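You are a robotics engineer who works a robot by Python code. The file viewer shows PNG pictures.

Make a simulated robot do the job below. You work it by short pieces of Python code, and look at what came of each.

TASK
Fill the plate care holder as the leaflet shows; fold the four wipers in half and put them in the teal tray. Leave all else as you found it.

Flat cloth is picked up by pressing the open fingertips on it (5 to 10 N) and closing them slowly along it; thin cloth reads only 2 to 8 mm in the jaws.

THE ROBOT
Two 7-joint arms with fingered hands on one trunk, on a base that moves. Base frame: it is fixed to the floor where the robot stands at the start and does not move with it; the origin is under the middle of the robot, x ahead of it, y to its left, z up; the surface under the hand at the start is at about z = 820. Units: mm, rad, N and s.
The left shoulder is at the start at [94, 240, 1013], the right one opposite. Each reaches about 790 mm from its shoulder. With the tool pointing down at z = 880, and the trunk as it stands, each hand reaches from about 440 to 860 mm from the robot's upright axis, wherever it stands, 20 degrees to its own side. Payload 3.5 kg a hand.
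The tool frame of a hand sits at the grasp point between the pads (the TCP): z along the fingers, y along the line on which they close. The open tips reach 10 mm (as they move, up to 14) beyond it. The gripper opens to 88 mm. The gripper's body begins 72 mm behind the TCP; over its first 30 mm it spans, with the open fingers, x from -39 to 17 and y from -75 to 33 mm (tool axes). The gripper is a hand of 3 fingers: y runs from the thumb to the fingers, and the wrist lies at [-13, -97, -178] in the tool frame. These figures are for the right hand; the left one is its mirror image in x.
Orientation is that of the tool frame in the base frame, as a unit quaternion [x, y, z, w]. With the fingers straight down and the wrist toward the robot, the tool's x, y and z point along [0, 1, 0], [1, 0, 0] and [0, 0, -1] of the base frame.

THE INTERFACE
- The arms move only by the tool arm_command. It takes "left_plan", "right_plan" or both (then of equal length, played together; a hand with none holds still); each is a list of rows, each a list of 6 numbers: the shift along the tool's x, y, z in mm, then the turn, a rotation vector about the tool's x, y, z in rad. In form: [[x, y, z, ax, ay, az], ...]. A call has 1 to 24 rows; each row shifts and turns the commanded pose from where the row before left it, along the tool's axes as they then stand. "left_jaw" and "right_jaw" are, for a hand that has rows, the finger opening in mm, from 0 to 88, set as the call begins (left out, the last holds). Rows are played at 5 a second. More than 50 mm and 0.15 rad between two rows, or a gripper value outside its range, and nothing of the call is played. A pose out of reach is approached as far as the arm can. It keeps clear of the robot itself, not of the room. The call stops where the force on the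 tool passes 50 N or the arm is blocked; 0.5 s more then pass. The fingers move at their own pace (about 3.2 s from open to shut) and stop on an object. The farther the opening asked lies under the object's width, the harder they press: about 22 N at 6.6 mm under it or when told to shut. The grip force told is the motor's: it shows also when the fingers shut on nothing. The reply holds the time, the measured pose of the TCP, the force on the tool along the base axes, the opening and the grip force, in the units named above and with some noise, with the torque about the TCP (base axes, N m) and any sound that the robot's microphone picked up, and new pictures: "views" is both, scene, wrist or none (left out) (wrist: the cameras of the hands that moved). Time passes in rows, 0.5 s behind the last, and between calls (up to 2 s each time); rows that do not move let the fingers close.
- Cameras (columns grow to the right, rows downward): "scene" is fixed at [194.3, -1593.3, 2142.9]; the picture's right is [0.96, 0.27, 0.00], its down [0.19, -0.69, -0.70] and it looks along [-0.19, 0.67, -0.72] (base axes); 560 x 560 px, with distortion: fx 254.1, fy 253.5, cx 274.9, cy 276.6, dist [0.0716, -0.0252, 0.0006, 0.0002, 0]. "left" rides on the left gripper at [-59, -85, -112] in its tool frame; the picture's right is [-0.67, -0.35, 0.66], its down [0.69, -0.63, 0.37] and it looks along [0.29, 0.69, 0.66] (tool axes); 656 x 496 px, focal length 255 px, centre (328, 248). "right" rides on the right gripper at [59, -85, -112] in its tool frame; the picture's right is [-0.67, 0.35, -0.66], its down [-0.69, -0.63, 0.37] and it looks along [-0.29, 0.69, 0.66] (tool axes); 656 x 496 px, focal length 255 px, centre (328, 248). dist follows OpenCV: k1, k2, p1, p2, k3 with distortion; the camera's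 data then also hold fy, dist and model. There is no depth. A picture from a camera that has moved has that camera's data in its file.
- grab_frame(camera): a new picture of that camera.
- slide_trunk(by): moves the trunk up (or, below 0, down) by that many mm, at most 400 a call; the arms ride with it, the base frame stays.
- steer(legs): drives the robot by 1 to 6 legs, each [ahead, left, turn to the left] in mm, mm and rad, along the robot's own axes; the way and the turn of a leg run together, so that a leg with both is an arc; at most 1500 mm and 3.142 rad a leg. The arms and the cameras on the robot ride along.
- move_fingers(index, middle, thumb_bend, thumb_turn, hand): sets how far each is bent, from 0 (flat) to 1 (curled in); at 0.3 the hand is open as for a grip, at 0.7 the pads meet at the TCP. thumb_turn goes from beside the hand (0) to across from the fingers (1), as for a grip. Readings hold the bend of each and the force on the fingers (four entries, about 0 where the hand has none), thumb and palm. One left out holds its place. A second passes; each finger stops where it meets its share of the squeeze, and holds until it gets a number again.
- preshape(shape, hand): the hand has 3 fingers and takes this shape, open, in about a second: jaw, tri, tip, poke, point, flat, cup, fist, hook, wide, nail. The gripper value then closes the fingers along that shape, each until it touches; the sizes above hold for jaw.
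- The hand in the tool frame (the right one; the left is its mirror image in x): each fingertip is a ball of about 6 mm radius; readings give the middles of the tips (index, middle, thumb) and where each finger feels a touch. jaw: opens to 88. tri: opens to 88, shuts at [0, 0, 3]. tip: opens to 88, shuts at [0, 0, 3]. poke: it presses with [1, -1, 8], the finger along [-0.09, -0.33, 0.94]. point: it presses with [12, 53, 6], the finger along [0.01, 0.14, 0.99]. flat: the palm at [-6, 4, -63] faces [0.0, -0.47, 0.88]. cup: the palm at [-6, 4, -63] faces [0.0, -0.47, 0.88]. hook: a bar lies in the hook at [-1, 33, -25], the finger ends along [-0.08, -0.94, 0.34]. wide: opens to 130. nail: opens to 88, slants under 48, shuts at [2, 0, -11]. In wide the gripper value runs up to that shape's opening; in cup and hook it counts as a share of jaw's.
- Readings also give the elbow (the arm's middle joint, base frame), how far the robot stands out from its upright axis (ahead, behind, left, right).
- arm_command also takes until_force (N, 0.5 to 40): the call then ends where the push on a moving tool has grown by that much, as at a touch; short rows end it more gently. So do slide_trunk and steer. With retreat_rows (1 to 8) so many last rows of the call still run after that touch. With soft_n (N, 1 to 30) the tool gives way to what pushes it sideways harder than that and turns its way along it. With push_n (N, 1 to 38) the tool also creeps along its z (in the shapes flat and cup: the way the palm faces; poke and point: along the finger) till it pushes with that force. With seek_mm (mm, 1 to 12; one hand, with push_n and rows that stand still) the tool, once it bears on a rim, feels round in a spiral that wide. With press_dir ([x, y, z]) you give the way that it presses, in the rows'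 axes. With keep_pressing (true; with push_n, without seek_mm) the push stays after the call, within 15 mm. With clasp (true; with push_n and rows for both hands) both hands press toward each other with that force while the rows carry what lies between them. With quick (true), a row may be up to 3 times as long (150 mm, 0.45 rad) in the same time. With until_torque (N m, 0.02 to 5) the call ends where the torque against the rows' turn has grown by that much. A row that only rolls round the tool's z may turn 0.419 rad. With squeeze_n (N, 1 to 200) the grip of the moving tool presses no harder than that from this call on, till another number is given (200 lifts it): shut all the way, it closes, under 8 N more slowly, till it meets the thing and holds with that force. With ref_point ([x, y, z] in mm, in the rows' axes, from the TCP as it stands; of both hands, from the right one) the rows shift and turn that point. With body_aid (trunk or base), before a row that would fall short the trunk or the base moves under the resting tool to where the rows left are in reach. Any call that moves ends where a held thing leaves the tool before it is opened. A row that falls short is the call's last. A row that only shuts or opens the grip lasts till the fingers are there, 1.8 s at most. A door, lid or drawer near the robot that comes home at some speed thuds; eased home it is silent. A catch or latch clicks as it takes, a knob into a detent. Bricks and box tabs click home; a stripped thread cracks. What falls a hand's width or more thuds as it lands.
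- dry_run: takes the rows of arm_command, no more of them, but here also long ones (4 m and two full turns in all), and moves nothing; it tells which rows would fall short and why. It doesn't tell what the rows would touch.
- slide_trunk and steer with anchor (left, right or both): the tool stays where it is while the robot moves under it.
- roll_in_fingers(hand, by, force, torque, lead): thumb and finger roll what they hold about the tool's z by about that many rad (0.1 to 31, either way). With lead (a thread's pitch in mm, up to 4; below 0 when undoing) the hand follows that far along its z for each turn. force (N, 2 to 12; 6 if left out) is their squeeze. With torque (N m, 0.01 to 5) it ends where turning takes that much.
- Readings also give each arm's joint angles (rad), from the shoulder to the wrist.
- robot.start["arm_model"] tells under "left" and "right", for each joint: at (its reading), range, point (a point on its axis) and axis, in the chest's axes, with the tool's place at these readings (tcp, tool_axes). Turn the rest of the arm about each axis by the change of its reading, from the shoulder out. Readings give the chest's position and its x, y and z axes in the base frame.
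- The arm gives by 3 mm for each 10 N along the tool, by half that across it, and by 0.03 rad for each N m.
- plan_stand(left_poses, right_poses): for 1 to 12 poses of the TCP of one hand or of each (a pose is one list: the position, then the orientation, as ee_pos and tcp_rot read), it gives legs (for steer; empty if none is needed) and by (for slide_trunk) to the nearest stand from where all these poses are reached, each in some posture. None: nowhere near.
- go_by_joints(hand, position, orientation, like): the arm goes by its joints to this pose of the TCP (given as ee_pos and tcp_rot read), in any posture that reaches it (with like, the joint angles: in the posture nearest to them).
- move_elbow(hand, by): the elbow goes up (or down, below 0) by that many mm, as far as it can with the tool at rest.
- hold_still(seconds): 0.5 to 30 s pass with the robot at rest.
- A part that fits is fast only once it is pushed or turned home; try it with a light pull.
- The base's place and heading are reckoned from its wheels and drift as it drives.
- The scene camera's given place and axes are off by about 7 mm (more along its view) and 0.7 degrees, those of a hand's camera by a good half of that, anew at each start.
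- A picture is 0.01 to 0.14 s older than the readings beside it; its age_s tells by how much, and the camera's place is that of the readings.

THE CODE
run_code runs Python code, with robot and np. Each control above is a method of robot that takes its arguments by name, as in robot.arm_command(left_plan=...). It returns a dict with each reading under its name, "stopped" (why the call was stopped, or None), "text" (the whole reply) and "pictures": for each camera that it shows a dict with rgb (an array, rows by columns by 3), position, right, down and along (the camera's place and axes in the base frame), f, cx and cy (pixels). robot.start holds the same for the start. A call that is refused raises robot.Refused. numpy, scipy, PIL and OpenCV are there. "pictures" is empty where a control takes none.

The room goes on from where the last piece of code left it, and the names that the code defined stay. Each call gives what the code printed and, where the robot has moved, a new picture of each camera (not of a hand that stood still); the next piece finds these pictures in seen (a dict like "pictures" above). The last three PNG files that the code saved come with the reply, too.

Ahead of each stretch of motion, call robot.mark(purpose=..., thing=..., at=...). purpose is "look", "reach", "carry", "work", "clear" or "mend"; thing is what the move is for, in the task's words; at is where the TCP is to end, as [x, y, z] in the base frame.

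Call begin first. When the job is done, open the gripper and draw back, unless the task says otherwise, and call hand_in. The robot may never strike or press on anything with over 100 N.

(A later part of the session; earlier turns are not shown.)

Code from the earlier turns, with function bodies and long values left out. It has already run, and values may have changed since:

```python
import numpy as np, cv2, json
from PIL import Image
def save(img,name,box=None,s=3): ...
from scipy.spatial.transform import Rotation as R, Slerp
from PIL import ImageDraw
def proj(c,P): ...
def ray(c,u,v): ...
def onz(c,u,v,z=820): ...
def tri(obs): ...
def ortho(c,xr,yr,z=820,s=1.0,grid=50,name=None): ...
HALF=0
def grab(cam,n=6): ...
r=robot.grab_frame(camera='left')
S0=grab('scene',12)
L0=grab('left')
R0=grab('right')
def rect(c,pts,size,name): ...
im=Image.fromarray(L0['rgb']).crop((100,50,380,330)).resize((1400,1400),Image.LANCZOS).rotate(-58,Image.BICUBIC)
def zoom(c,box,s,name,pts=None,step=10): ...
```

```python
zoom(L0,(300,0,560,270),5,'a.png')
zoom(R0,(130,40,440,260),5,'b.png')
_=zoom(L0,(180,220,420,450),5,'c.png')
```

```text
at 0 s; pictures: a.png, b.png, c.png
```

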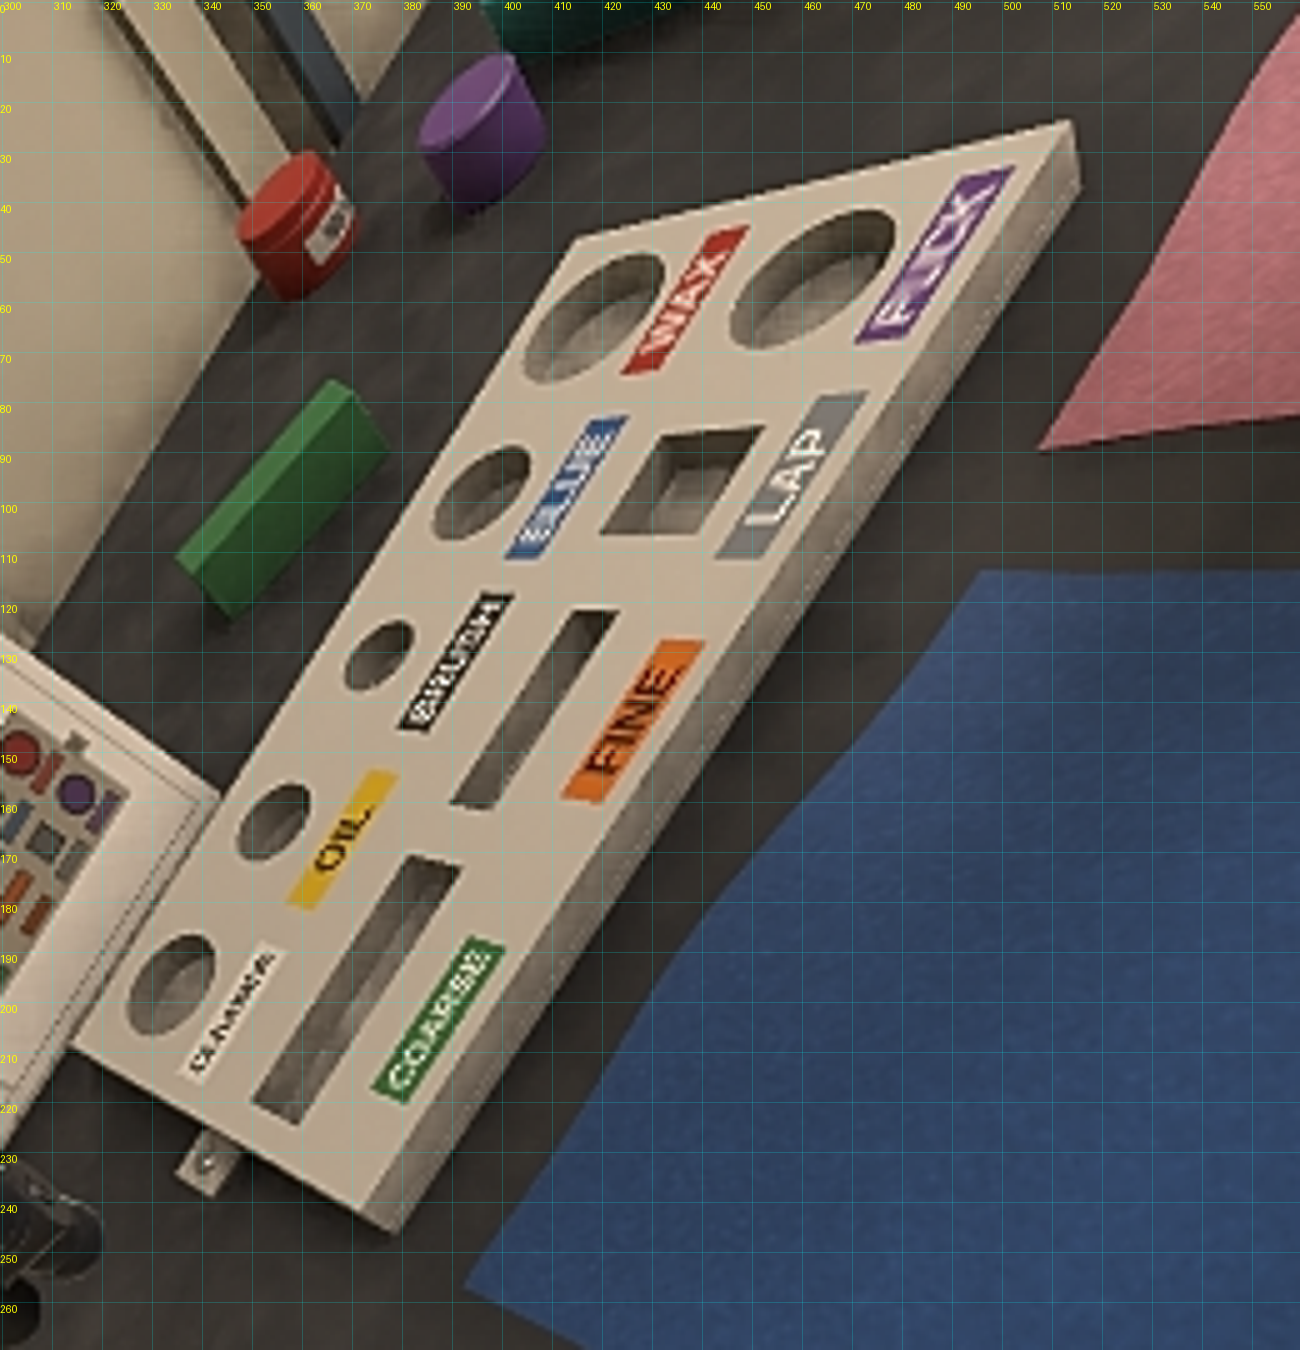

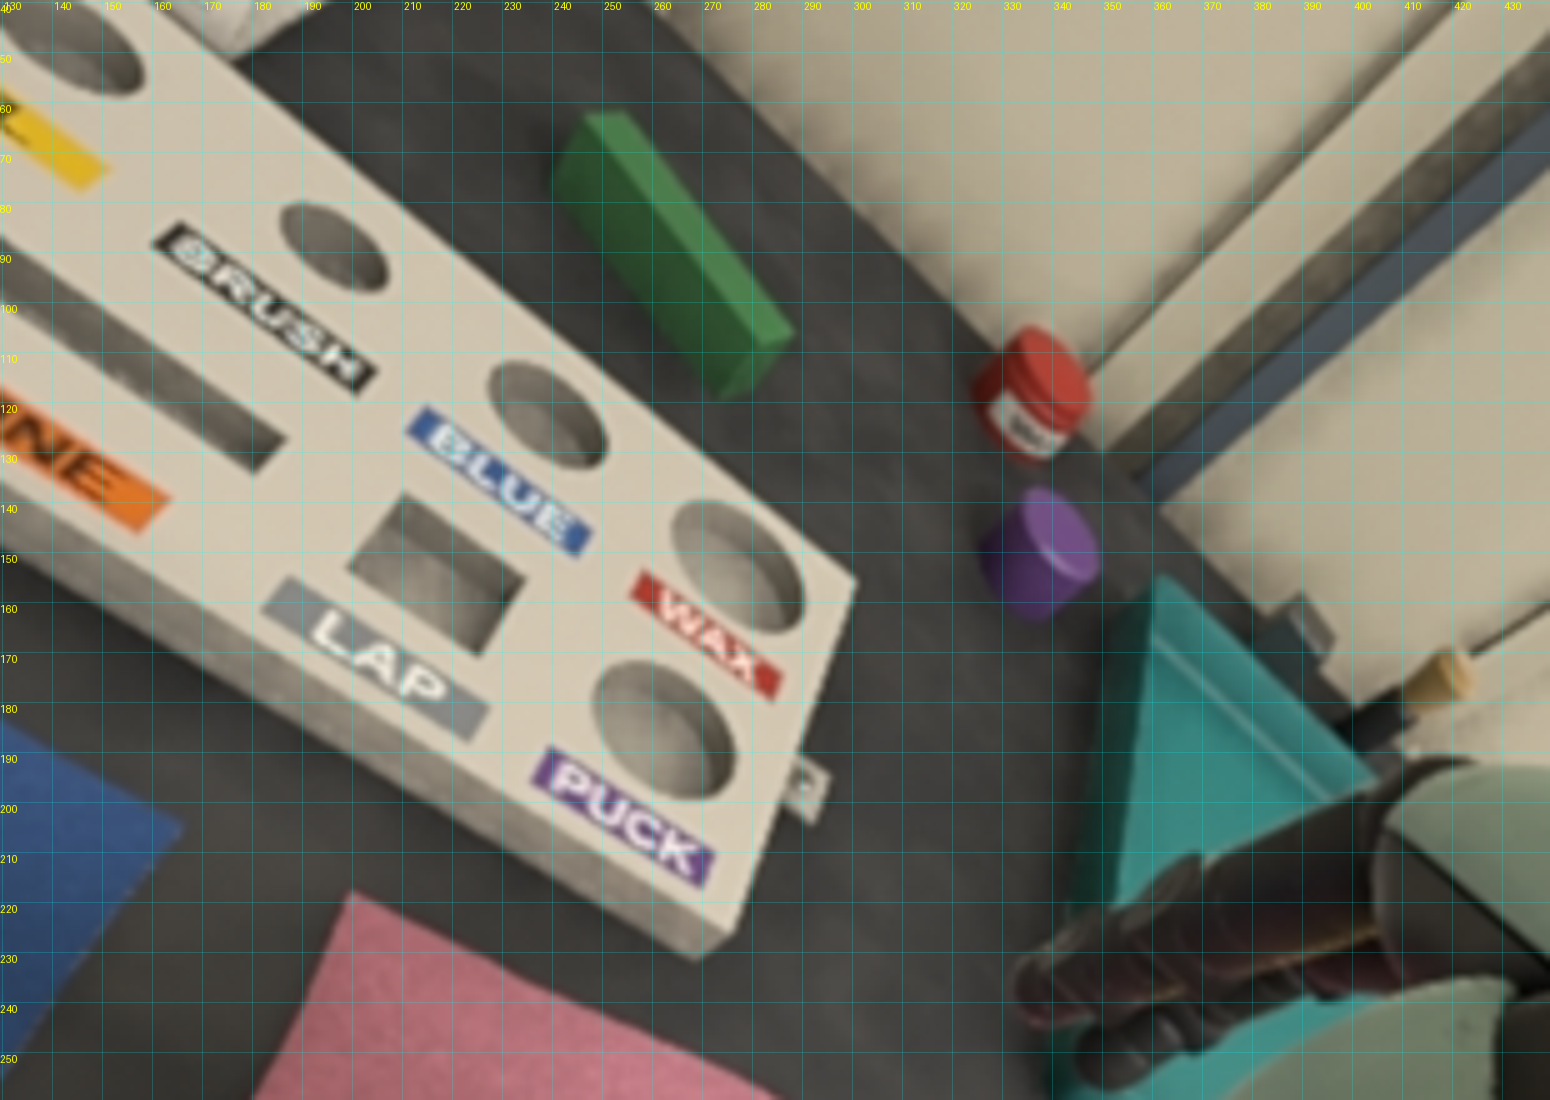

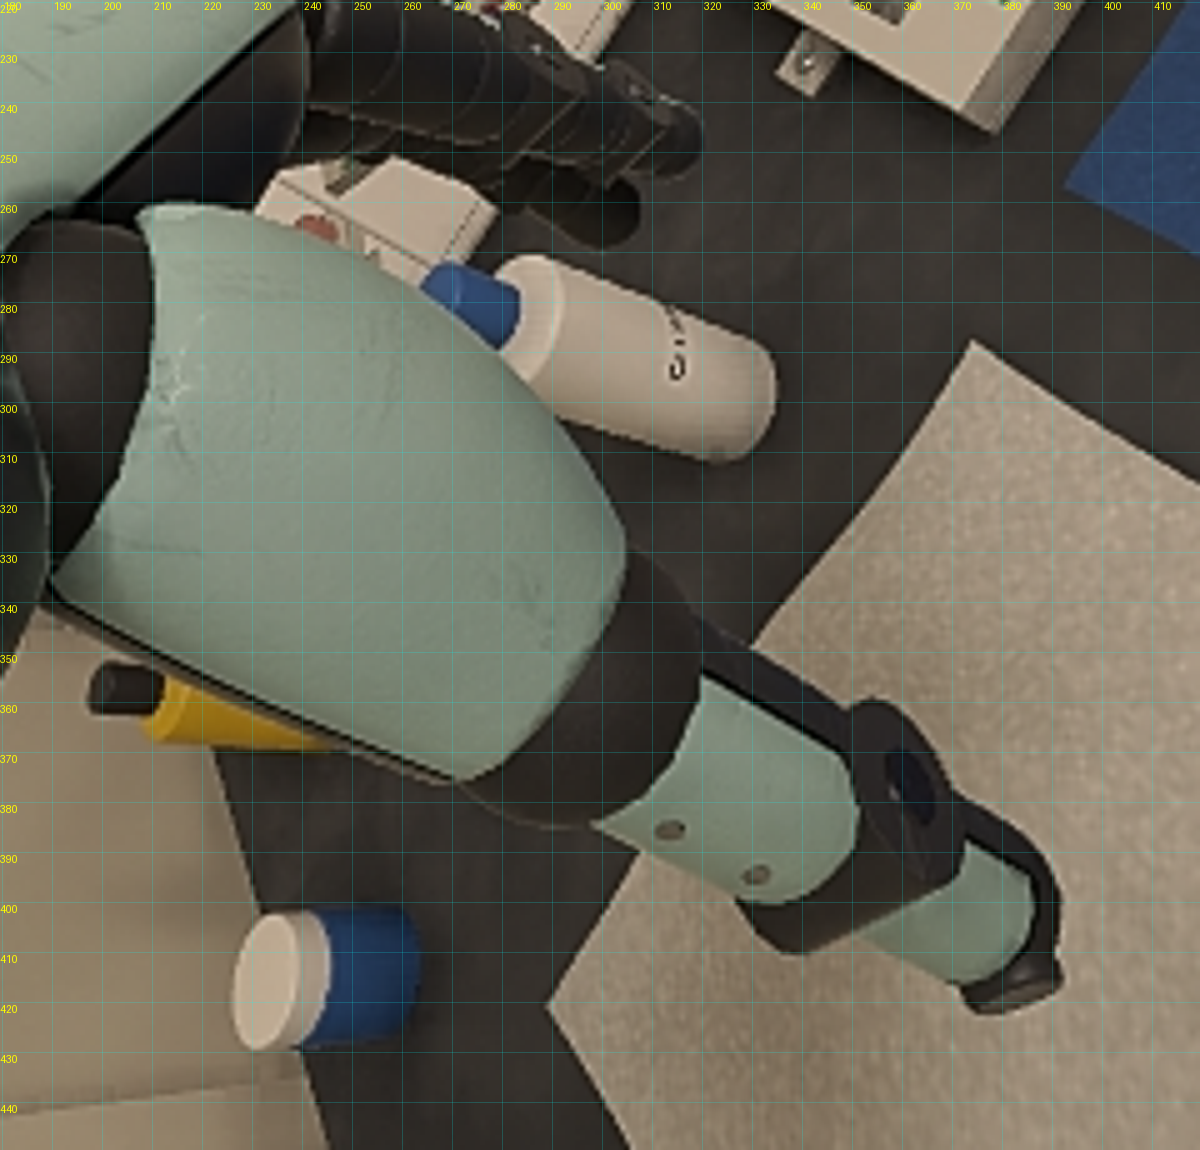

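```python
from scipy.optimize import least_squares
def zp(box,s): return lambda x,y:(box[0]+x/s-.5,box[1]+y/s-.5)
a=zp((300,0),5);b=zp((130,40),5);s_=zp((330,190),8);h=zp((0,0),2);a2=zp((180,220),5)
obs0={
'H_fr':{'L':a(576,238),'R':b(857,581),'S':s_(697,581)},
'H_nr':{'L':a(1071,119),'R':b(734,932)},
'H_nrb':{'L':a(1082,188),'R':b(696,962),'S':s_(490,603)},
'H_fl':{'L':a(68,1044),'S':s_(548,347)},
'lap_fl':{'L':a(599,535),'R':b(403,491)},'lap_fr':{'L':a(662,435),'R':b(527,579)},
'lap_nr':{'L':a(766,424),'R':b(480,657)},'lap_nl':{'L':a(699,534),'R':b(345,567)},
'fine_fr':{'L':a(570,610),'R':b(288,438)},'fine_nr':{'L':a(620,609),'R':b(255,475)},
'fine_fl':{'L':a(449,804),'R':h(250,168)},'fine_nl':{'L':a(492,811),'R':h(232,183)},
'co_fr':{'L':a(408,854),'R':h(217,141)},'co_nr':{'L':a(463,867),'R':h(189,157)},
'blue_fr':{'L':a(981,570),'R':b(185,827),'S':s_(396,513)},
'pink_fl':{'L':a(1037,451),'R':b(351,890),'S':s_(418,538)},
'g_nl':{'L':a(195,568),'R':b(585,114)},'g_fl':{'L':a(175,556),'R':b(623,112)},
'g_fr':{'L':a(332,378),'R':b(795,335)},'g_nr':{'L':a(353,388),'R':b(761,346)},
'pink_nl':{'R':h(90,934),'S':s_(162,540)},'pink_nr':{'R':h(620,967),'S':s_(225,719)},'pink_fr':{'R':h(674,586),'S':s_(507,719)},
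'yel_nl':{'R':h(666,949),'S':s_(245,750)},'yel_fr':{'R':h(865,697),'S':s_(632,991)},
'wh_nr':{'L':h(1184,905),'S':s_(92,338)},
'leaf_tr':{'L':h(441,136),'S':s_(888,208)},
'wax_top':{'L':a(280,190),'R':b(1052,372),'S':s_(988,608)},
'puck_top':{'L':a(465,102),'R':b(1061,535),'S':s_(873,630)},
'oil_top':{'L':a2(103,685),'S':s_(417,124)},
'cl_top':{'L':a2(436,290),'S':s_(400,207)},
'brush_top':{'R':b(1458,672),'S':s_(1213,818)},
}
def pert(c,p):
    Rm=R.from_rotvec(p[3:6]).as_matrix(); d=dict(c); d['position']=c['position']+p[:3]
    for k in('right','down','along'): d[k]=Rm@c[k]
    return d
cams={'L':L0,'R':R0,'S':S0}
names=list(obs0)
X0=np.array([tri([(cams[k],*v) for k,v in obs0[n].items()])[0] for n in names])
flat=['H_nrb','blue_fr','pink_fl','pink_nl','pink_nr','pink_fr','yel_nl','yel_fr','wh_nr']
top=[n for n in names if n[:3] in('lap','fin','co_') or n in('H_fr','H_nr','H_fl')]
def res(p):
    cs={k:pert(cams[k],p[6*i:6*i+6]) for i,k in enumerate('LRS')}
    X=p[20:].reshape(-1,3); r=[]
    for n,x in zip(names,X):
        for k,v in obs0[n].items(): r+=list((proj(cs[k],x)-v)/(0.4 if 'top' not in n else 0.8))
        if n in flat: r.append((x[2]-p[18])/1)
        if n in top: r.append((x[2]-p[19])/.2)
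    r+=list(p[0:3]/2.3)+list(p[3:6]/.004)+list(p[6:9]/2.3)+list(p[9:12]/.004)+list(p[12:15]/6)+list(p[15:18]/.008)+[(p[18]-821)/5]
    return np.array(r)
sol=least_squares(res,np.r_[np.zeros(18),820,840,X0.ravel()],loss='soft_l1',x_scale='jac')
np.set_printoptions(precision=3,suppress=True,linewidth=160)
p=sol.x; print(p[:20], np.sqrt(np.mean(sol.fun**2)))
Lc,Rc,Sc=[pert(cams[k],p[6*i:6*i+6]) for i,k in enumerate('LRS')]; Spert=p[12:18].copy()
X=dict(zip(names,p[20:].reshape(-1,3)))
for n in names: print(n,X[n].round(1))
ZT=p[18]
for nm,uv in dict(t_nr=s_(303,1058),t_fr=s_(1362,1050),t_l=s_(470,163),t_l2=s_(160,171),t_far=s_(830,370),t_near=s_(110,500)).items(): print(nm,onz(Sc,*uv,ZT))
def box(x0,x1,y0,y1,z): return [[x0,y0,z],[x1,y0,z],[x1,y1,z],[x0,y1,z],[x0,y0,z]]
_=zoom(Sc,(250,170,400,350),8,'a.png',[[[0,0,0],[0,0,1300]],box(-230,230,-230,230,0),box(-230,230,-230,230,300),box(-230,230,-230,230,600),box(-230,230,-230,230,750)])
```

```text
[  4.049  -0.309  -1.558  -0.      0.003  -0.002  -3.429   0.242   0.521   0.005  -0.003   0.01   -0.615   0.452   3.977   0.013  -0.003   0.001 822.448
 843.497] 0.48950994323767055
H_fr [843.  106.9 843.5]
H_nr [666.2  52.4 843.5]
H_nrb [665.5  53.1 821.9]
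H_fl [732.3 473.2 843.5]
lap_fl [698.5 207.5 843.5]
lap_fr [710.3 169.8 843.5]
lap_nr [673.  157.9 843.5]
lap_nl [661.  195.9 843.5]
fine_fr [681.5 233.  843.5]
fine_nr [662.6 226.7 843.5]
fine_fl [658.2 306.6 843.5]
fine_nl [639.8 300.  843.5]
co_fr [655.8 326.8 843.4]
co_nr [631.6 319.3 843.5]
blue_fr [582.5 167.6 822.5]
pink_fl [600.2 132.3 822.7]
g_nl [891.7 293.1 857.3]
g_fl [919.7 293.1 854.8]
g_fr [911.7 193.3 853.7]
g_nr [885.3 195.1 854.9]
pink_nl [356.5  60.7 822.5]
pink_nr [ 429.5 -179.3  822.6]
pink_fr [ 672.9 -106.5  822.3]
yel_nl [ 449.4 -210.8  822.2]
yel_fr [ 753.2 -401.1  822.7]
wh_nr [258.7 385.4 822.6]
leaf_tr [ 942.3  397.6 1086.4]
wax_top [1077.5  119.   860.8]
puck_top [979.1  62.  855.2]
oil_top [578.  787.2 919.1]
cl_top [551.9 548.7 949.8]
brush_top [1168.6 -160.1  901.7]
t_nr [ 505.439 -540.435  822.448]
t_fr [1269.576 -306.16   822.448]
t_l [668.62  886.879 822.448]
t_l2 [306.898 771.034 822.448]
t_far [1021.214  537.814  822.448]
t_near [304.806 110.799 822.448]
at 0 s; pictures: a.png
```

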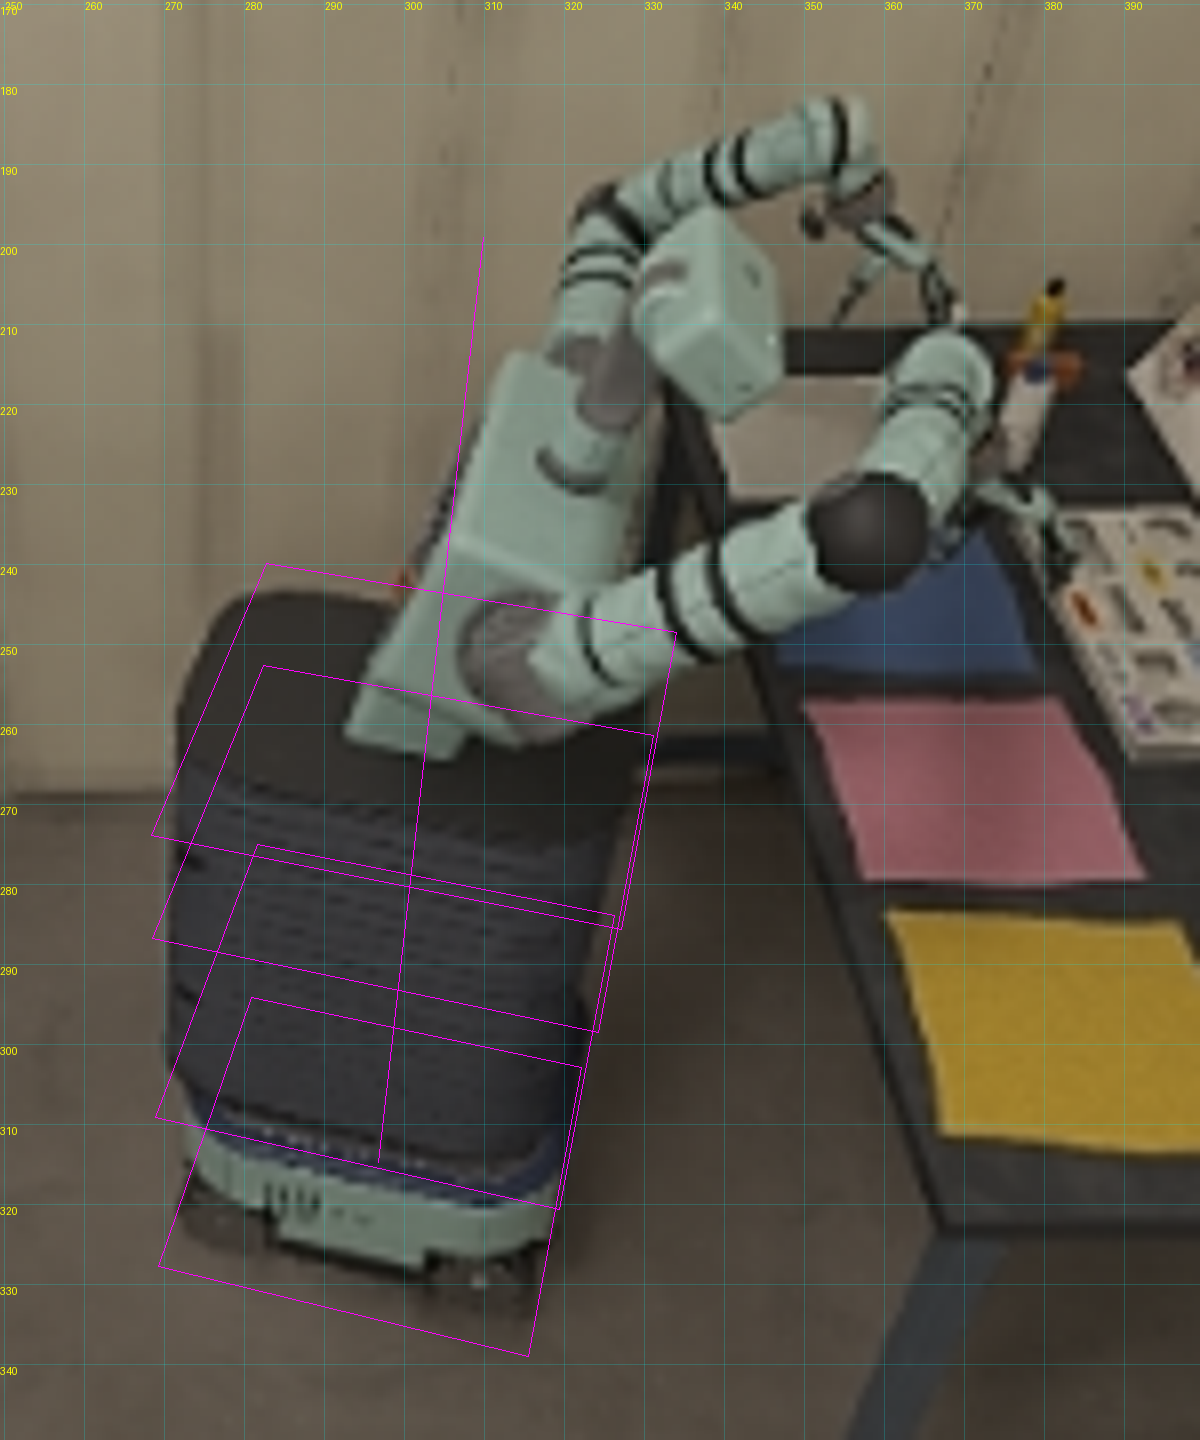

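```python
TH=np.radians(17.0)
eN=np.array([np.cos(TH),np.sin(TH),0]);eT=np.array([-np.sin(TH),np.cos(TH),0]);eZ=np.array([0,0,1.])
def nt(p): p=np.asarray(p,float); return np.stack([p[...,:3]@eN,p[...,:3]@eT,p[...,2]],-1)
def xy(n,t,z): return n*eN+t*eT+z*eZ
RD=np.array([[0,1,0],[1,0,0],[0,0,-1.]]).T
def ori(yaw,pitch=0,roll=0):
    # yaw of the thumb->finger line (deg), pitch: fingers swing forward, roll: fingers swing to the left
    return R.from_euler('z',yaw,degrees=True)*R.from_euler('y',-pitch,degrees=True)*R.from_euler('x',roll,degrees=True)*R.from_matrix(RD)
for pitch in (0,20,40,60):
    for d in (800,850,900,950,1000,1050,1100):
        a_=np.radians(-55)
        pos=[94*0+d*np.cos(a_),d*np.sin(a_),870]
        r=robot.plan_stand(right_poses=[pos+list(ori(-55,pitch).as_quat())])
        print(pitch,d,r['text'].replace('\n',' '))
```

```text
0 800 legs: [] by: 0.0
0 850 legs: [[75.0, 0.0, 0.0]] by: 0.0
0 900 legs: [[75.0, -75.0, 0.0]] by: 0.0
0 950 legs: [[75.0, -150.0, 0.0]] by: 0.0
0 1000 legs: [[150.0, -150.0, 0.0]] by: 0.0
0 1050 legs: [[150.0, -225.0, 0.0]] by: 0.0
0 1100 legs: [[150.0, -225.0, 0.0]] by: 0.0
20 800 legs: [] by: 0.0
20 850 legs: [] by: 0.0
20 900 legs: [] by: -100.0
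20 950 legs: [[75.0, -75.0, 0.0]] by: 0.0
20 1000 legs: [[75.0, -75.0, 0.0]] by: -100.0
20 1050 legs: [[150.0, -150.0, 0.0]] by: 0.0
20 1100 legs: [[75.0, -225.0, 0.0]] by: 0.0
40 800 legs: [] by: 0.0
40 850 legs: [] by: 0.0
40 900 legs: [] by: 0.0
40 950 legs: [] by: -100.0
40 1000 legs: [[75.0, -75.0, 0.0]] by: 0.0
40 1050 legs: [[75.0, -75.0, 0.0]] by: -100.0
40 1100 legs: [[150.0, -150.0, 0.0]] by: 0.0
60 800 legs: [] by: 0.0
60 850 legs: [] by: 0.0
60 900 legs: [] by: 0.0
60 950 legs: [] by: -100.0
60 1000 legs: [[75.0, -75.0, 0.0]] by: 0.0
60 1050 legs: [[75.0, -75.0, 0.0]] by: -100.0
60 1100 legs: [[150.0, -150.0, 0.0]] by: 0.0
at 0 s; pictures: scene
```

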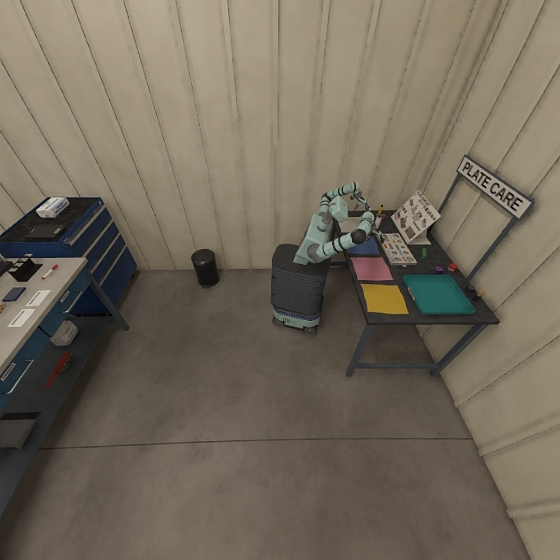

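```python
AM=robot.start['arm_model']
def fk(side,q,chest=None,pts=False):
    m=AM[side]; Rm=np.eye(3); tt=np.zeros(3); P=[];A=[]
    for i in range(7):
        p=np.array(m['point'][i]);ax=np.array(m['axis'][i]);ax=ax/np.linalg.norm(ax)
        P.append(Rm@p+tt);A.append(Rm@ax)
        Ri=R.from_rotvec(ax*(q[i]-m['at'][i])).as_matrix()
        tt=tt+Rm@(p-Ri@p); Rm=Rm@Ri
    pos=Rm@np.array(m['tcp'])+tt; Ro=Rm@np.array(m['tool_axes']).T
    if chest is not None:
        cp,cR=chest; pos=cR@pos+cp; Ro=cR@Ro; P=[cR@p+cp for p in P]; A=[cR@a for a in A]
    return (pos,Ro,np.array(P),np.array(A)) if pts else (pos,Ro)
def chest_of(r): return np.array(r['chest position']),np.array(r['chest axes']).T
ch0=chest_of(robot.start)
for s in('left','right'):
    pos,Ro,P,A=fk(s,robot.start[s+'_joint angles'],ch0,True); print(s,pos,robot.start[s+'_ee_pos']); print(P.round(0)); print(np.linalg.norm(np.diff(np.vstack([P,pos]),axis=0),axis=1))
    print('in tool',((P-pos)@Ro).round(0)[-3:],(A@Ro)[-3:])
def maxreach(side,az,pitch,z,yaw=None,lo=600,hi=1200):
    out=[]
    for allow in (False,True):
        l,h_=lo,hi
        while h_-l>6:
            d=(l+h_)/2; a_=np.radians(az)
            pos=[d*np.cos(a_),d*np.sin(a_),z]
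            r=robot.plan_stand(**{side+'_poses':[pos+list(ori(az if yaw is None else yaw,pitch).as_quat())]})
            ok=r['legs']==[] and (allow or r['by']==0)
            if ok:l=d
            else:h_=d
        out.append(round(l))
    return out
import time;t0=time.time()
for az in (-15,-40,-65):
    for pitch in (0,25,50):
        print(az,pitch,maxreach('right',az,pitch,860),round(time.time()-t0))
```

```text
left [ 372.562  413.706 1042.249] [376.1, 415.9, 1039.2]
[[ 101.  173. 1010.]
 [  94.  240. 1013.]
 [  83.  330. 1017.]
 [  78.  540. 1044.]
 [ 147.  521. 1108.]
 [ 275.  427. 1220.]
 [ 308.  426. 1176.]]
[ 67.37   90.41  212.675  95.923 194.334  54.977 148.838]
in tool [[ 107. -226.  -67.]
 [  13.  -97. -178.]
 [  13.  -64. -134.]] [[ 0.484 -0.663  0.571]
 [-0.343 -0.936  0.079]
 [-0.    -0.602 -0.799]]
right [ 484.855   22.826 1031.   ] [488.5, 24.8, 1028.8]
[[ 101. -173. 1010.]
 [ 121. -229. 1040.]
 [ 183. -250. 1103.]
 [ 337. -270. 1248.]
 [ 368. -179. 1249.]
 [ 388.   10. 1209.]
 [ 421.   10. 1165.]]
[ 67.443  90.3   212.77   96.018 194.327  55.035 148.893]
in tool [[-202. -116. -218.]
 [ -13.  -97. -178.]
 [ -13.  -64. -134.]] [[ 0.974  0.1    0.205]
 [ 0.364 -0.327  0.872]
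 [ 0.     0.602  0.799]]
-15 0 [712, 755] 4
-15 25 [773, 834] 7
-15 50 [792, 881] 11
-40 0 [806, 834] 14
-40 25 [867, 909] 16
-40 50 [886, 956] 19
-65 0 [834, 834] 21
-65 25 [891, 905] 24
-65 50 [909, 947] 26
at 0 s; pictures: scene
```

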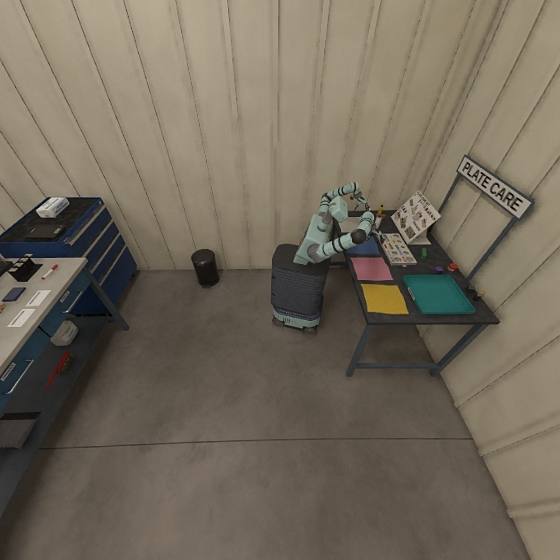

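```python
def ik(side,pos,Rt,q0,chest,iters=200,wq=0.0):
    q=np.array(q0,float); rng=np.array(AM[side]['range']); Rt=Rt.as_matrix() if isinstance(Rt,R) else Rt
    for it in range(iters):
        p,Ro,P,A=fk(side,q,chest,True)
        e=np.r_[pos-p,200*R.from_matrix(Rt@Ro.T).as_rotvec()]
        if np.linalg.norm(e)<0.2: break
        J=np.vstack([np.cross(A,p-P).T,200*A.T])
        if np.linalg.norm(e)>60:e=e*60/np.linalg.norm(e)
        dq=J.T@np.linalg.solve(J@J.T+100*np.eye(6),e)
        q=np.clip(q+dq,rng[:,0]+.03,rng[:,1]-.03)
    return q,np.linalg.norm(e)
def grip(side,psi,phi=0,pitch=0):
    # psi: azimuth (deg, from table's n axis) of thumb->finger line; phi: tilt about the closing line, camera side up
    return ori(psi+np.degrees(TH),pitch,-phi if side=='left' else phi)
print(grip('left',-17,45).as_matrix())
rs=np.random.RandomState(0)
def best(side,pos,Rt,chest,n=12):
    rng=np.array(AM[side]['range']);out=[]
    for i in range(n):
        q,e=ik(side,pos,Rt,rs.uniform(rng[:,0],rng[:,1])*.6,chest,80); out.append((e,q))
    out.sort(key=lambda a:a[0]); return out
for d in (700,730,750,770):
    o=best('left',np.array([94,240+d,870.]),grip('left',90-17+54,45),ch0,6); print(d,[ (round(e,1),q.round(2)) for e,q in o[:2]])
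# walls
for nm,uv in dict(wl1=(150,270),wl2=(250,268.5),wr1=(444,384),wr2=(500,490),leg1=(349,375),leg2=(433,375)).items(): print(nm,nt(onz(Sc,*uv,0)).round())
for k in X: print(k,nt(X[k]).round(1),end='; ')
def orthoN(c,nr,tr,z,s=2.0,grid=20,name=None,marks=None):
    ns=nr[1]-np.arange(int((nr[1]-nr[0])*s))/s; ts=tr[1]-np.arange(int((tr[1]-tr[0])*s))/s
    N,T=np.meshgrid(ns,ts,indexing='ij')
    uv=proj(c,N[...,None]*eN+T[...,None]*eT+z*eZ); uv=np.nan_to_num(uv,nan=-99).astype(np.float32)
    im=cv2.remap(c['rgb'],uv[...,0],uv[...,1],cv2.INTER_CUBIC)
    if grid:
        ov=im.copy()
        for x in range(int(np.ceil(nr[0]/grid))*grid,int(nr[1])+1,grid):
            r=int(round((nr[1]-x)*s)); cv2.line(ov,(0,r),(im.shape[1],r),(0,255,255),1)
        for y in range(int(np.ceil(tr[0]/grid))*grid,int(tr[1])+1,grid):
            q=int(round((tr[1]-y)*s)); cv2.line(ov,(q,0),(q,im.shape[0]),(0,255,255),1)
        im=cv2.addWeighted(ov,0.25,im,0.75,0)
        for x in range(int(np.ceil(nr[0]/grid))*grid,int(nr[1])+1,grid):
            r=int(round((nr[1]-x)*s)); cv2.putText(im,str(x),(0,r),0,0.4,(255,255,0),1)
        for y in range(int(np.ceil(tr[0]/grid))*grid,int(tr[1])+1,grid):
            q=int(round((tr[1]-y)*s)); cv2.putText(im,str(y),(q-12,12),0,0.4,(255,255,0),1)
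    if marks is not None:
        for m in marks:
            m=np.array(m,float).reshape(-1,np.shape(m)[-1]); P=np.stack([(tr[1]-m[:,1])*s,(nr[1]-m[:,0])*s],-1)
            if len(P)==1: cv2.drawMarker(im,tuple(P[0].round().astype(int).tolist()),(255,0,255),0,10)
            else: cv2.polylines(im,[(P*16).round().astype(np.int32)],False,(255,0,255),1,cv2.LINE_AA,4)
    if name: Image.fromarray(im).save(name)
    return im
orthoN(Lc,(630,860),(-170,270),843.5,3,name='a.png');_=orthoN(Sc,(280,1200),(-720,720),822.5,1,grid=100,name='b.png')
```

```text
[[ 0.     1.     0.   ]
 [ 0.707  0.    -0.707]
 [-0.707  0.    -0.707]]
700 [(np.float64(0.1), array([ 1.13,  1.37,  2.35,  1.04, -0.76, -0.8 ,  0.59])), (np.float64(0.1), array([ 0.11,  2.05, -1.65,  1.07,  0.36,  0.04, -2.16]))]
730 [(np.float64(0.0), array([-1.08,  1.58,  0.4 ,  0.74, -1.75,  0.52, -1.1 ])), (np.float64(0.1), array([-0.8 ,  1.38,  0.75,  0.76, -2.31,  0.79, -1.3 ]))]
750 [(np.float64(0.0), array([ 0.19,  1.32,  1.88,  0.47,  2.57,  0.94, -2.19])), (np.float64(0.1), array([-0.09,  1.76, -1.43,  0.47, -0.12,  0.4 , -1.87]))]
770 [(np.float64(20.9), array([-0.48,  1.41,  0.68,  0.46,  1.26, -0.78,  1.96])), (np.float64(33.9), array([ 0.12,  1.51,  2.54,  0.07,  1.87,  0.71, -2.03]))]
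wl1 [-1713.   708.     0.]
wl2 [-517.  713.    0.]
wr1 [1146. -713.    0.]
wr2 [ 1164. -1376.     0.]
leg1 [ 388. -635.    0.]
leg2 [1093. -638.    0.]
H_fr [ 837.4 -144.3  843.5]; H_nr [ 652.4 -144.7  843.5]; H_nrb [ 651.9 -143.8  821.9]; H_fl [838.6 238.4 843.5]; lap_fl [728.7  -5.8 843.5]; lap_fr [729.  -45.3 843.5]; lap_nr [689.8 -45.8 843.5]; lap_nl [689.4  -5.9 843.5]; fine_fr [719.9  23.5 843.5]; fine_nr [699.9  23.1 843.5]; fine_fl [719.  100.8 843.5]; fine_nl [699.5  99.8 843.5]; co_fr [722.7 120.7 843.4]; co_nr [697.4 120.6 843.5]; blue_fr [606.  -10.1 822.5]; pink_fl [612.7 -49.  822.7]; g_nl [938.5  19.5 857.3]; g_fl [965.2  11.4 854.8]; g_fr [928.4 -81.7 853.7]; g_nr [903.6 -72.3 854.9]; pink_nl [358.7 -46.2 822.5]; pink_nr [ 358.4 -297.   822.6]; pink_fr [ 612.3 -298.6  822.3]; yel_nl [ 368.2 -333.   822.2]; yel_fr [ 603.1 -603.8  822.7]; wh_nr [360.1 292.9 822.6]; leaf_tr [1017.4  104.7 1086.4]; wax_top [1065.2 -201.3  860.8]; puck_top [ 954.5 -226.9  855.2]; oil_top [782.9 583.8 919.1]; cl_top [688.2 363.4 949.8]; brush_top [1070.7 -494.7  901.7];
at 0 s; pictures: a.png, b.png
```

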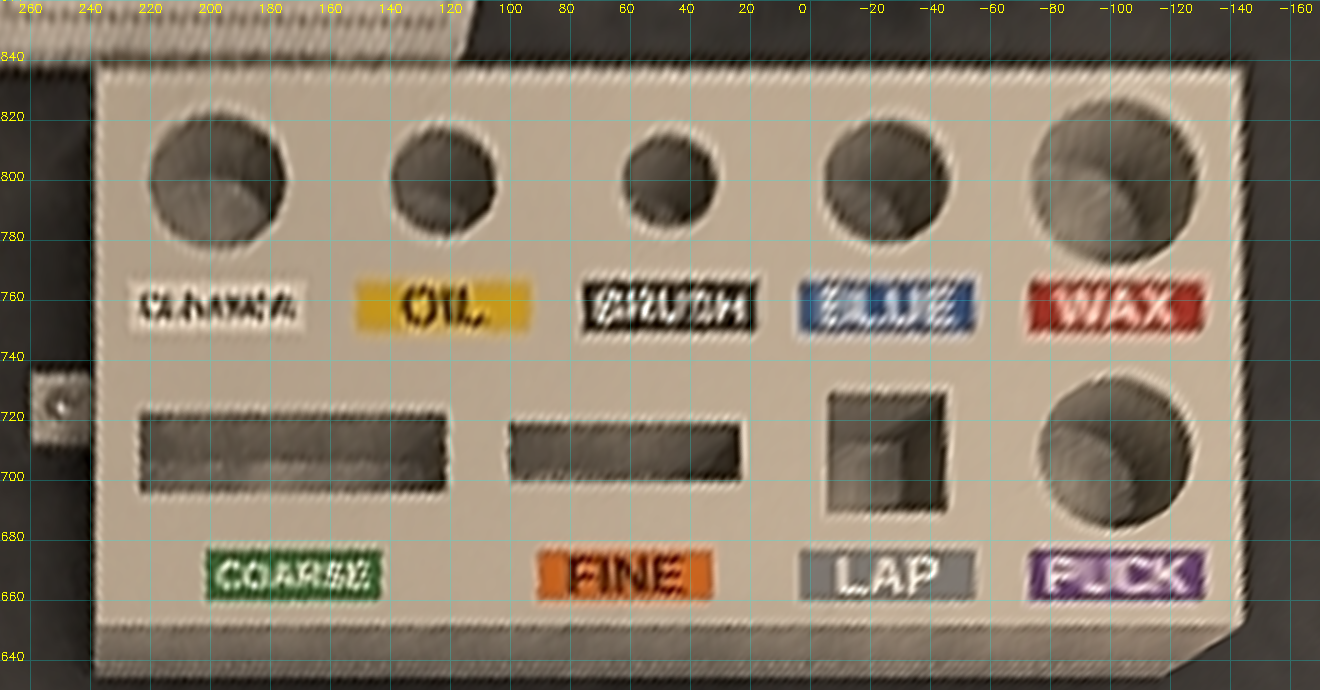

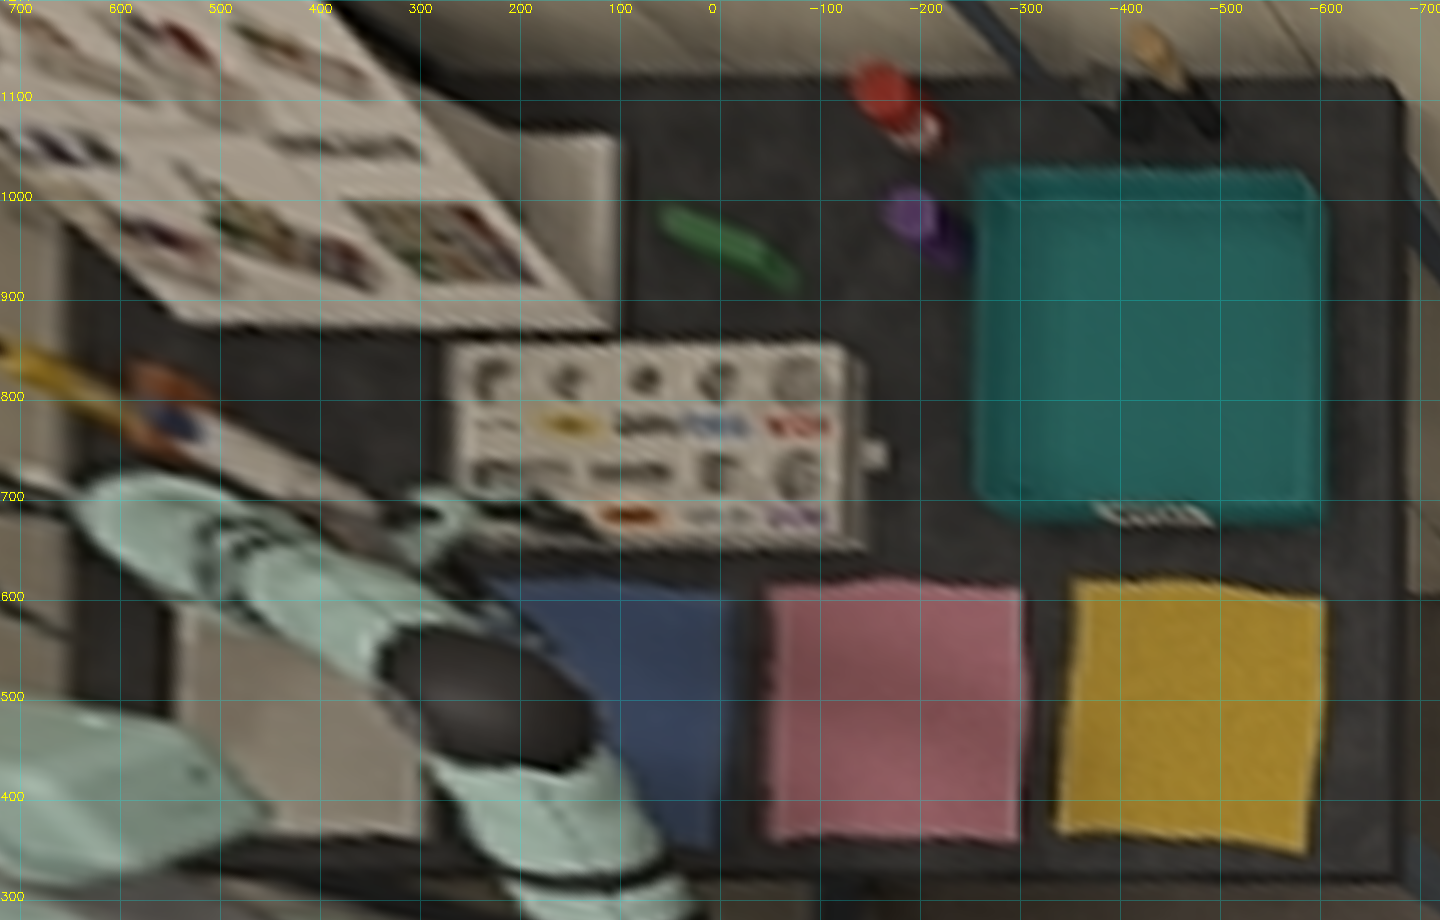

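```python
ST={'r':robot.start}; LOG=[]; STAND=[0]
def upd(r):
    if 'left_ee_pos' in r: ST['r']=r
    return r
def pose(side):
    r=ST['r']; return np.array(r[side+'_ee_pos'],float),R.from_quat(r[side+'_tcp_rot'])
def dense(p0,R0_,wps,blend=40):
    P=[np.array(p0,float)]+[np.array(w[0],float) for w in wps]; Q=[R0_]+[w[1] for w in wps]
    L=[max(np.linalg.norm(P[i+1]-P[i]),200*(Q[i+1]*Q[i].inv()).magnitude(),1e-3) for i in range(len(P)-1)]
    S=np.r_[0,np.cumsum(L)]; ss=np.linspace(0,S[-1],1500)
    qs=[q.as_quat() for q in Q]
    for i in range(1,len(qs)):
        if qs[i]@qs[i-1]<0: qs[i]=-qs[i]
    pos=np.stack([np.interp(ss,S,[p[k] for p in P]) for k in range(3)],1)
    qq=Slerp(S,R.from_quat(qs))(ss).as_quat()
    for i in range(1,len(qq)):
        if qq[i]@qq[i-1]<0: qq[i]=-qq[i]
    V=np.hstack([pos,qq]); V0=V.copy()
    f=lambda s:np.array([np.interp(s,ss,V0[:,k]) for k in range(7)])
    for i in range(1,len(P)-1):
        b=wps[i-1][2] if len(wps[i-1])>2 else blend
        b1=min(b,L[i-1]*(.95 if i==1 else .5));b2=min(b,L[i]*(.95 if i==len(P)-2 else .5)); b1=b2=min(b1,b2)
        if b1<=0: continue
        m=(ss>S[i]-b1)&(ss<S[i]+b2); u=((ss[m]-S[i]+b1)/(b1+b2))[:,None]
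        V[m]=(1-u)**2*f(S[i]-b1)+2*u*(1-u)*f(S[i])+u**2*f(S[i]+b2)
    return V
def sample(V,v=40,w=0.13,n=None,ramp=2.0):
    d=np.linalg.norm(np.diff(V[:,:3],axis=0),axis=1); Q=R.from_quat(V[:,3:]); a=(Q[1:]*Q[:-1].inv()).magnitude()
    c=np.r_[0,np.cumsum(np.maximum(np.maximum(d/v,a/w),1e-9))]
    if n is None: n=max(2,int(np.ceil(c[-1]+min(ramp,2*np.sqrt(c[-1])))))
    k=np.arange(n)+.5; sp=np.minimum(1,np.minimum(k,n-k)/ramp); u=np.cumsum(sp)/sp.sum()*c[-1]
    W=np.stack([np.interp(u,c,V[:,j]) for j in range(7)],1)
    return [(x[:3],R.from_quat(x[3:])) for x in W]
def torows(p,Rq,ps):
    rows=[]
    for p1,R1 in ps:
        rows.append([float(x) for x in np.r_[Rq.inv().apply(p1-p),(Rq.inv()*R1).as_rotvec()]]); p,Rq=p1,R1
    return rows
def plan(side,wps,v=40,w=0.13,n=None,blend=40,start=None,ramp=2.0):
    p,Rq=start or pose(side); return torows(p,Rq,sample(dense(p,Rq,wps,blend),v,w,n,ramp))
def brief(r,sides=('left','right')):
    print('t',r.get('clock'),'stopped:',r['stopped'])
    for s in sides:
        print(s,'nt',nt(r[s+'_ee_pos']).round(1),'F',r[s+'_ft_force'],'w',r[s+'_gripper_width'],'g',r[s+'_grasp_force'],'ff',r[s+'_finger forces'],'elbow',nt(r[s+'_elbow']).round(),'q',r[s+'_joint angles'])
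    known=set(robot.start.keys())
    ex={k:v for k,v in r.items() if k not in known}
    if ex: print(ex)
    tx=[l for l in r['text'].split('\n') if l.split(':')[0] not in r]
    if tx: print(tx)
def go(side,wps,jaw=None,v=40,w=0.13,n=None,blend=40,hold=0,ramp=2.0,**kw):
    rows=plan(side,wps,v,w,n,blend,ramp=ramp)+[[0.]*6]*hold
    assert len(rows)<=24,len(rows)
    a={side+'_plan':rows}
    if jaw is not None:a[side+'_jaw']=jaw
    r=upd(robot.arm_command(**a,**kw)); brief(r,(side,)); return r
def dry(side,wps,**kw):
    rows=plan(side,wps,**kw); print(len(rows),'rows:',robot.dry_run(**{side+'_plan':rows[:24]})['text'])
def mark(purpose,thing,at): robot.mark(purpose=purpose,thing=thing,at=[float(round(x,1)) for x in at])
def snap(side,tag='',n=4):
    c=grab(side,n); c['side']=side; c['stand']=STAND[0]; c['tag']=tag; c['r']={k:v for k,v in ST['r'].items() if k!='pictures'}; LOG.append(c); return c
for c,s in((L0,'left'),(R0,'right')): c.update(side=s,stand=0,tag='start',r={k:v for k,v in robot.start.items() if k!='pictures'}); LOG.append(c)
def circ(cn,r,ax=eZ,n=48):
    ax=ax/np.linalg.norm(ax); u=np.cross(ax,[1,0,0]);u/=np.linalg.norm(u);v=np.cross(ax,u); a=np.linspace(0,2*np.pi,n+1)
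    return cn+r*(np.cos(a)[:,None]*u+np.sin(a)[:,None]*v)
def cylwire(c,base,prof,ax=eZ):
    out=[]
    for r,h0,h1 in prof:
        out+=[circ(base+ax*h0,r,ax),circ(base+ax*h1,r,ax)]
        d=c['position']-base; d=d-(d@ax)*ax; D=np.linalg.norm(d); d/=D; e=np.cross(ax,d); ca=min(r/D,1)
        for sg in(1,-1):
            o=r*(ca*d+sg*np.sqrt(1-ca*ca)*e); out.append(np.array([base+o+ax*h0,base+o+ax*h1]))
    return out
ZT=822.4
zoom(Lc,(240,240,360,330),10,'a.png',cylwire(Lc,xy(688,363.4,ZT),[(20.5,0,100),(11,100,127)]))
zoom(Rc,(360,140,440,210),14,'b.png')
G=grip('left',55,30); pg=xy(688,363.4,905); pre=pg-100*G.as_matrix()[:,2]
print(nt(pre)); dry('left',[(pre,G)])
```

```text
[647.042 392.079 991.603]
13 rows: every row is in reach
left fingertips at the last pose, as now bent (base frame): [[523.0, 608.0, 995.0], [512.0, 613.0, 987.0], [488.0, 515.0, 993.0]]
at 0 s; pictures: scene, a.png, b.png
```

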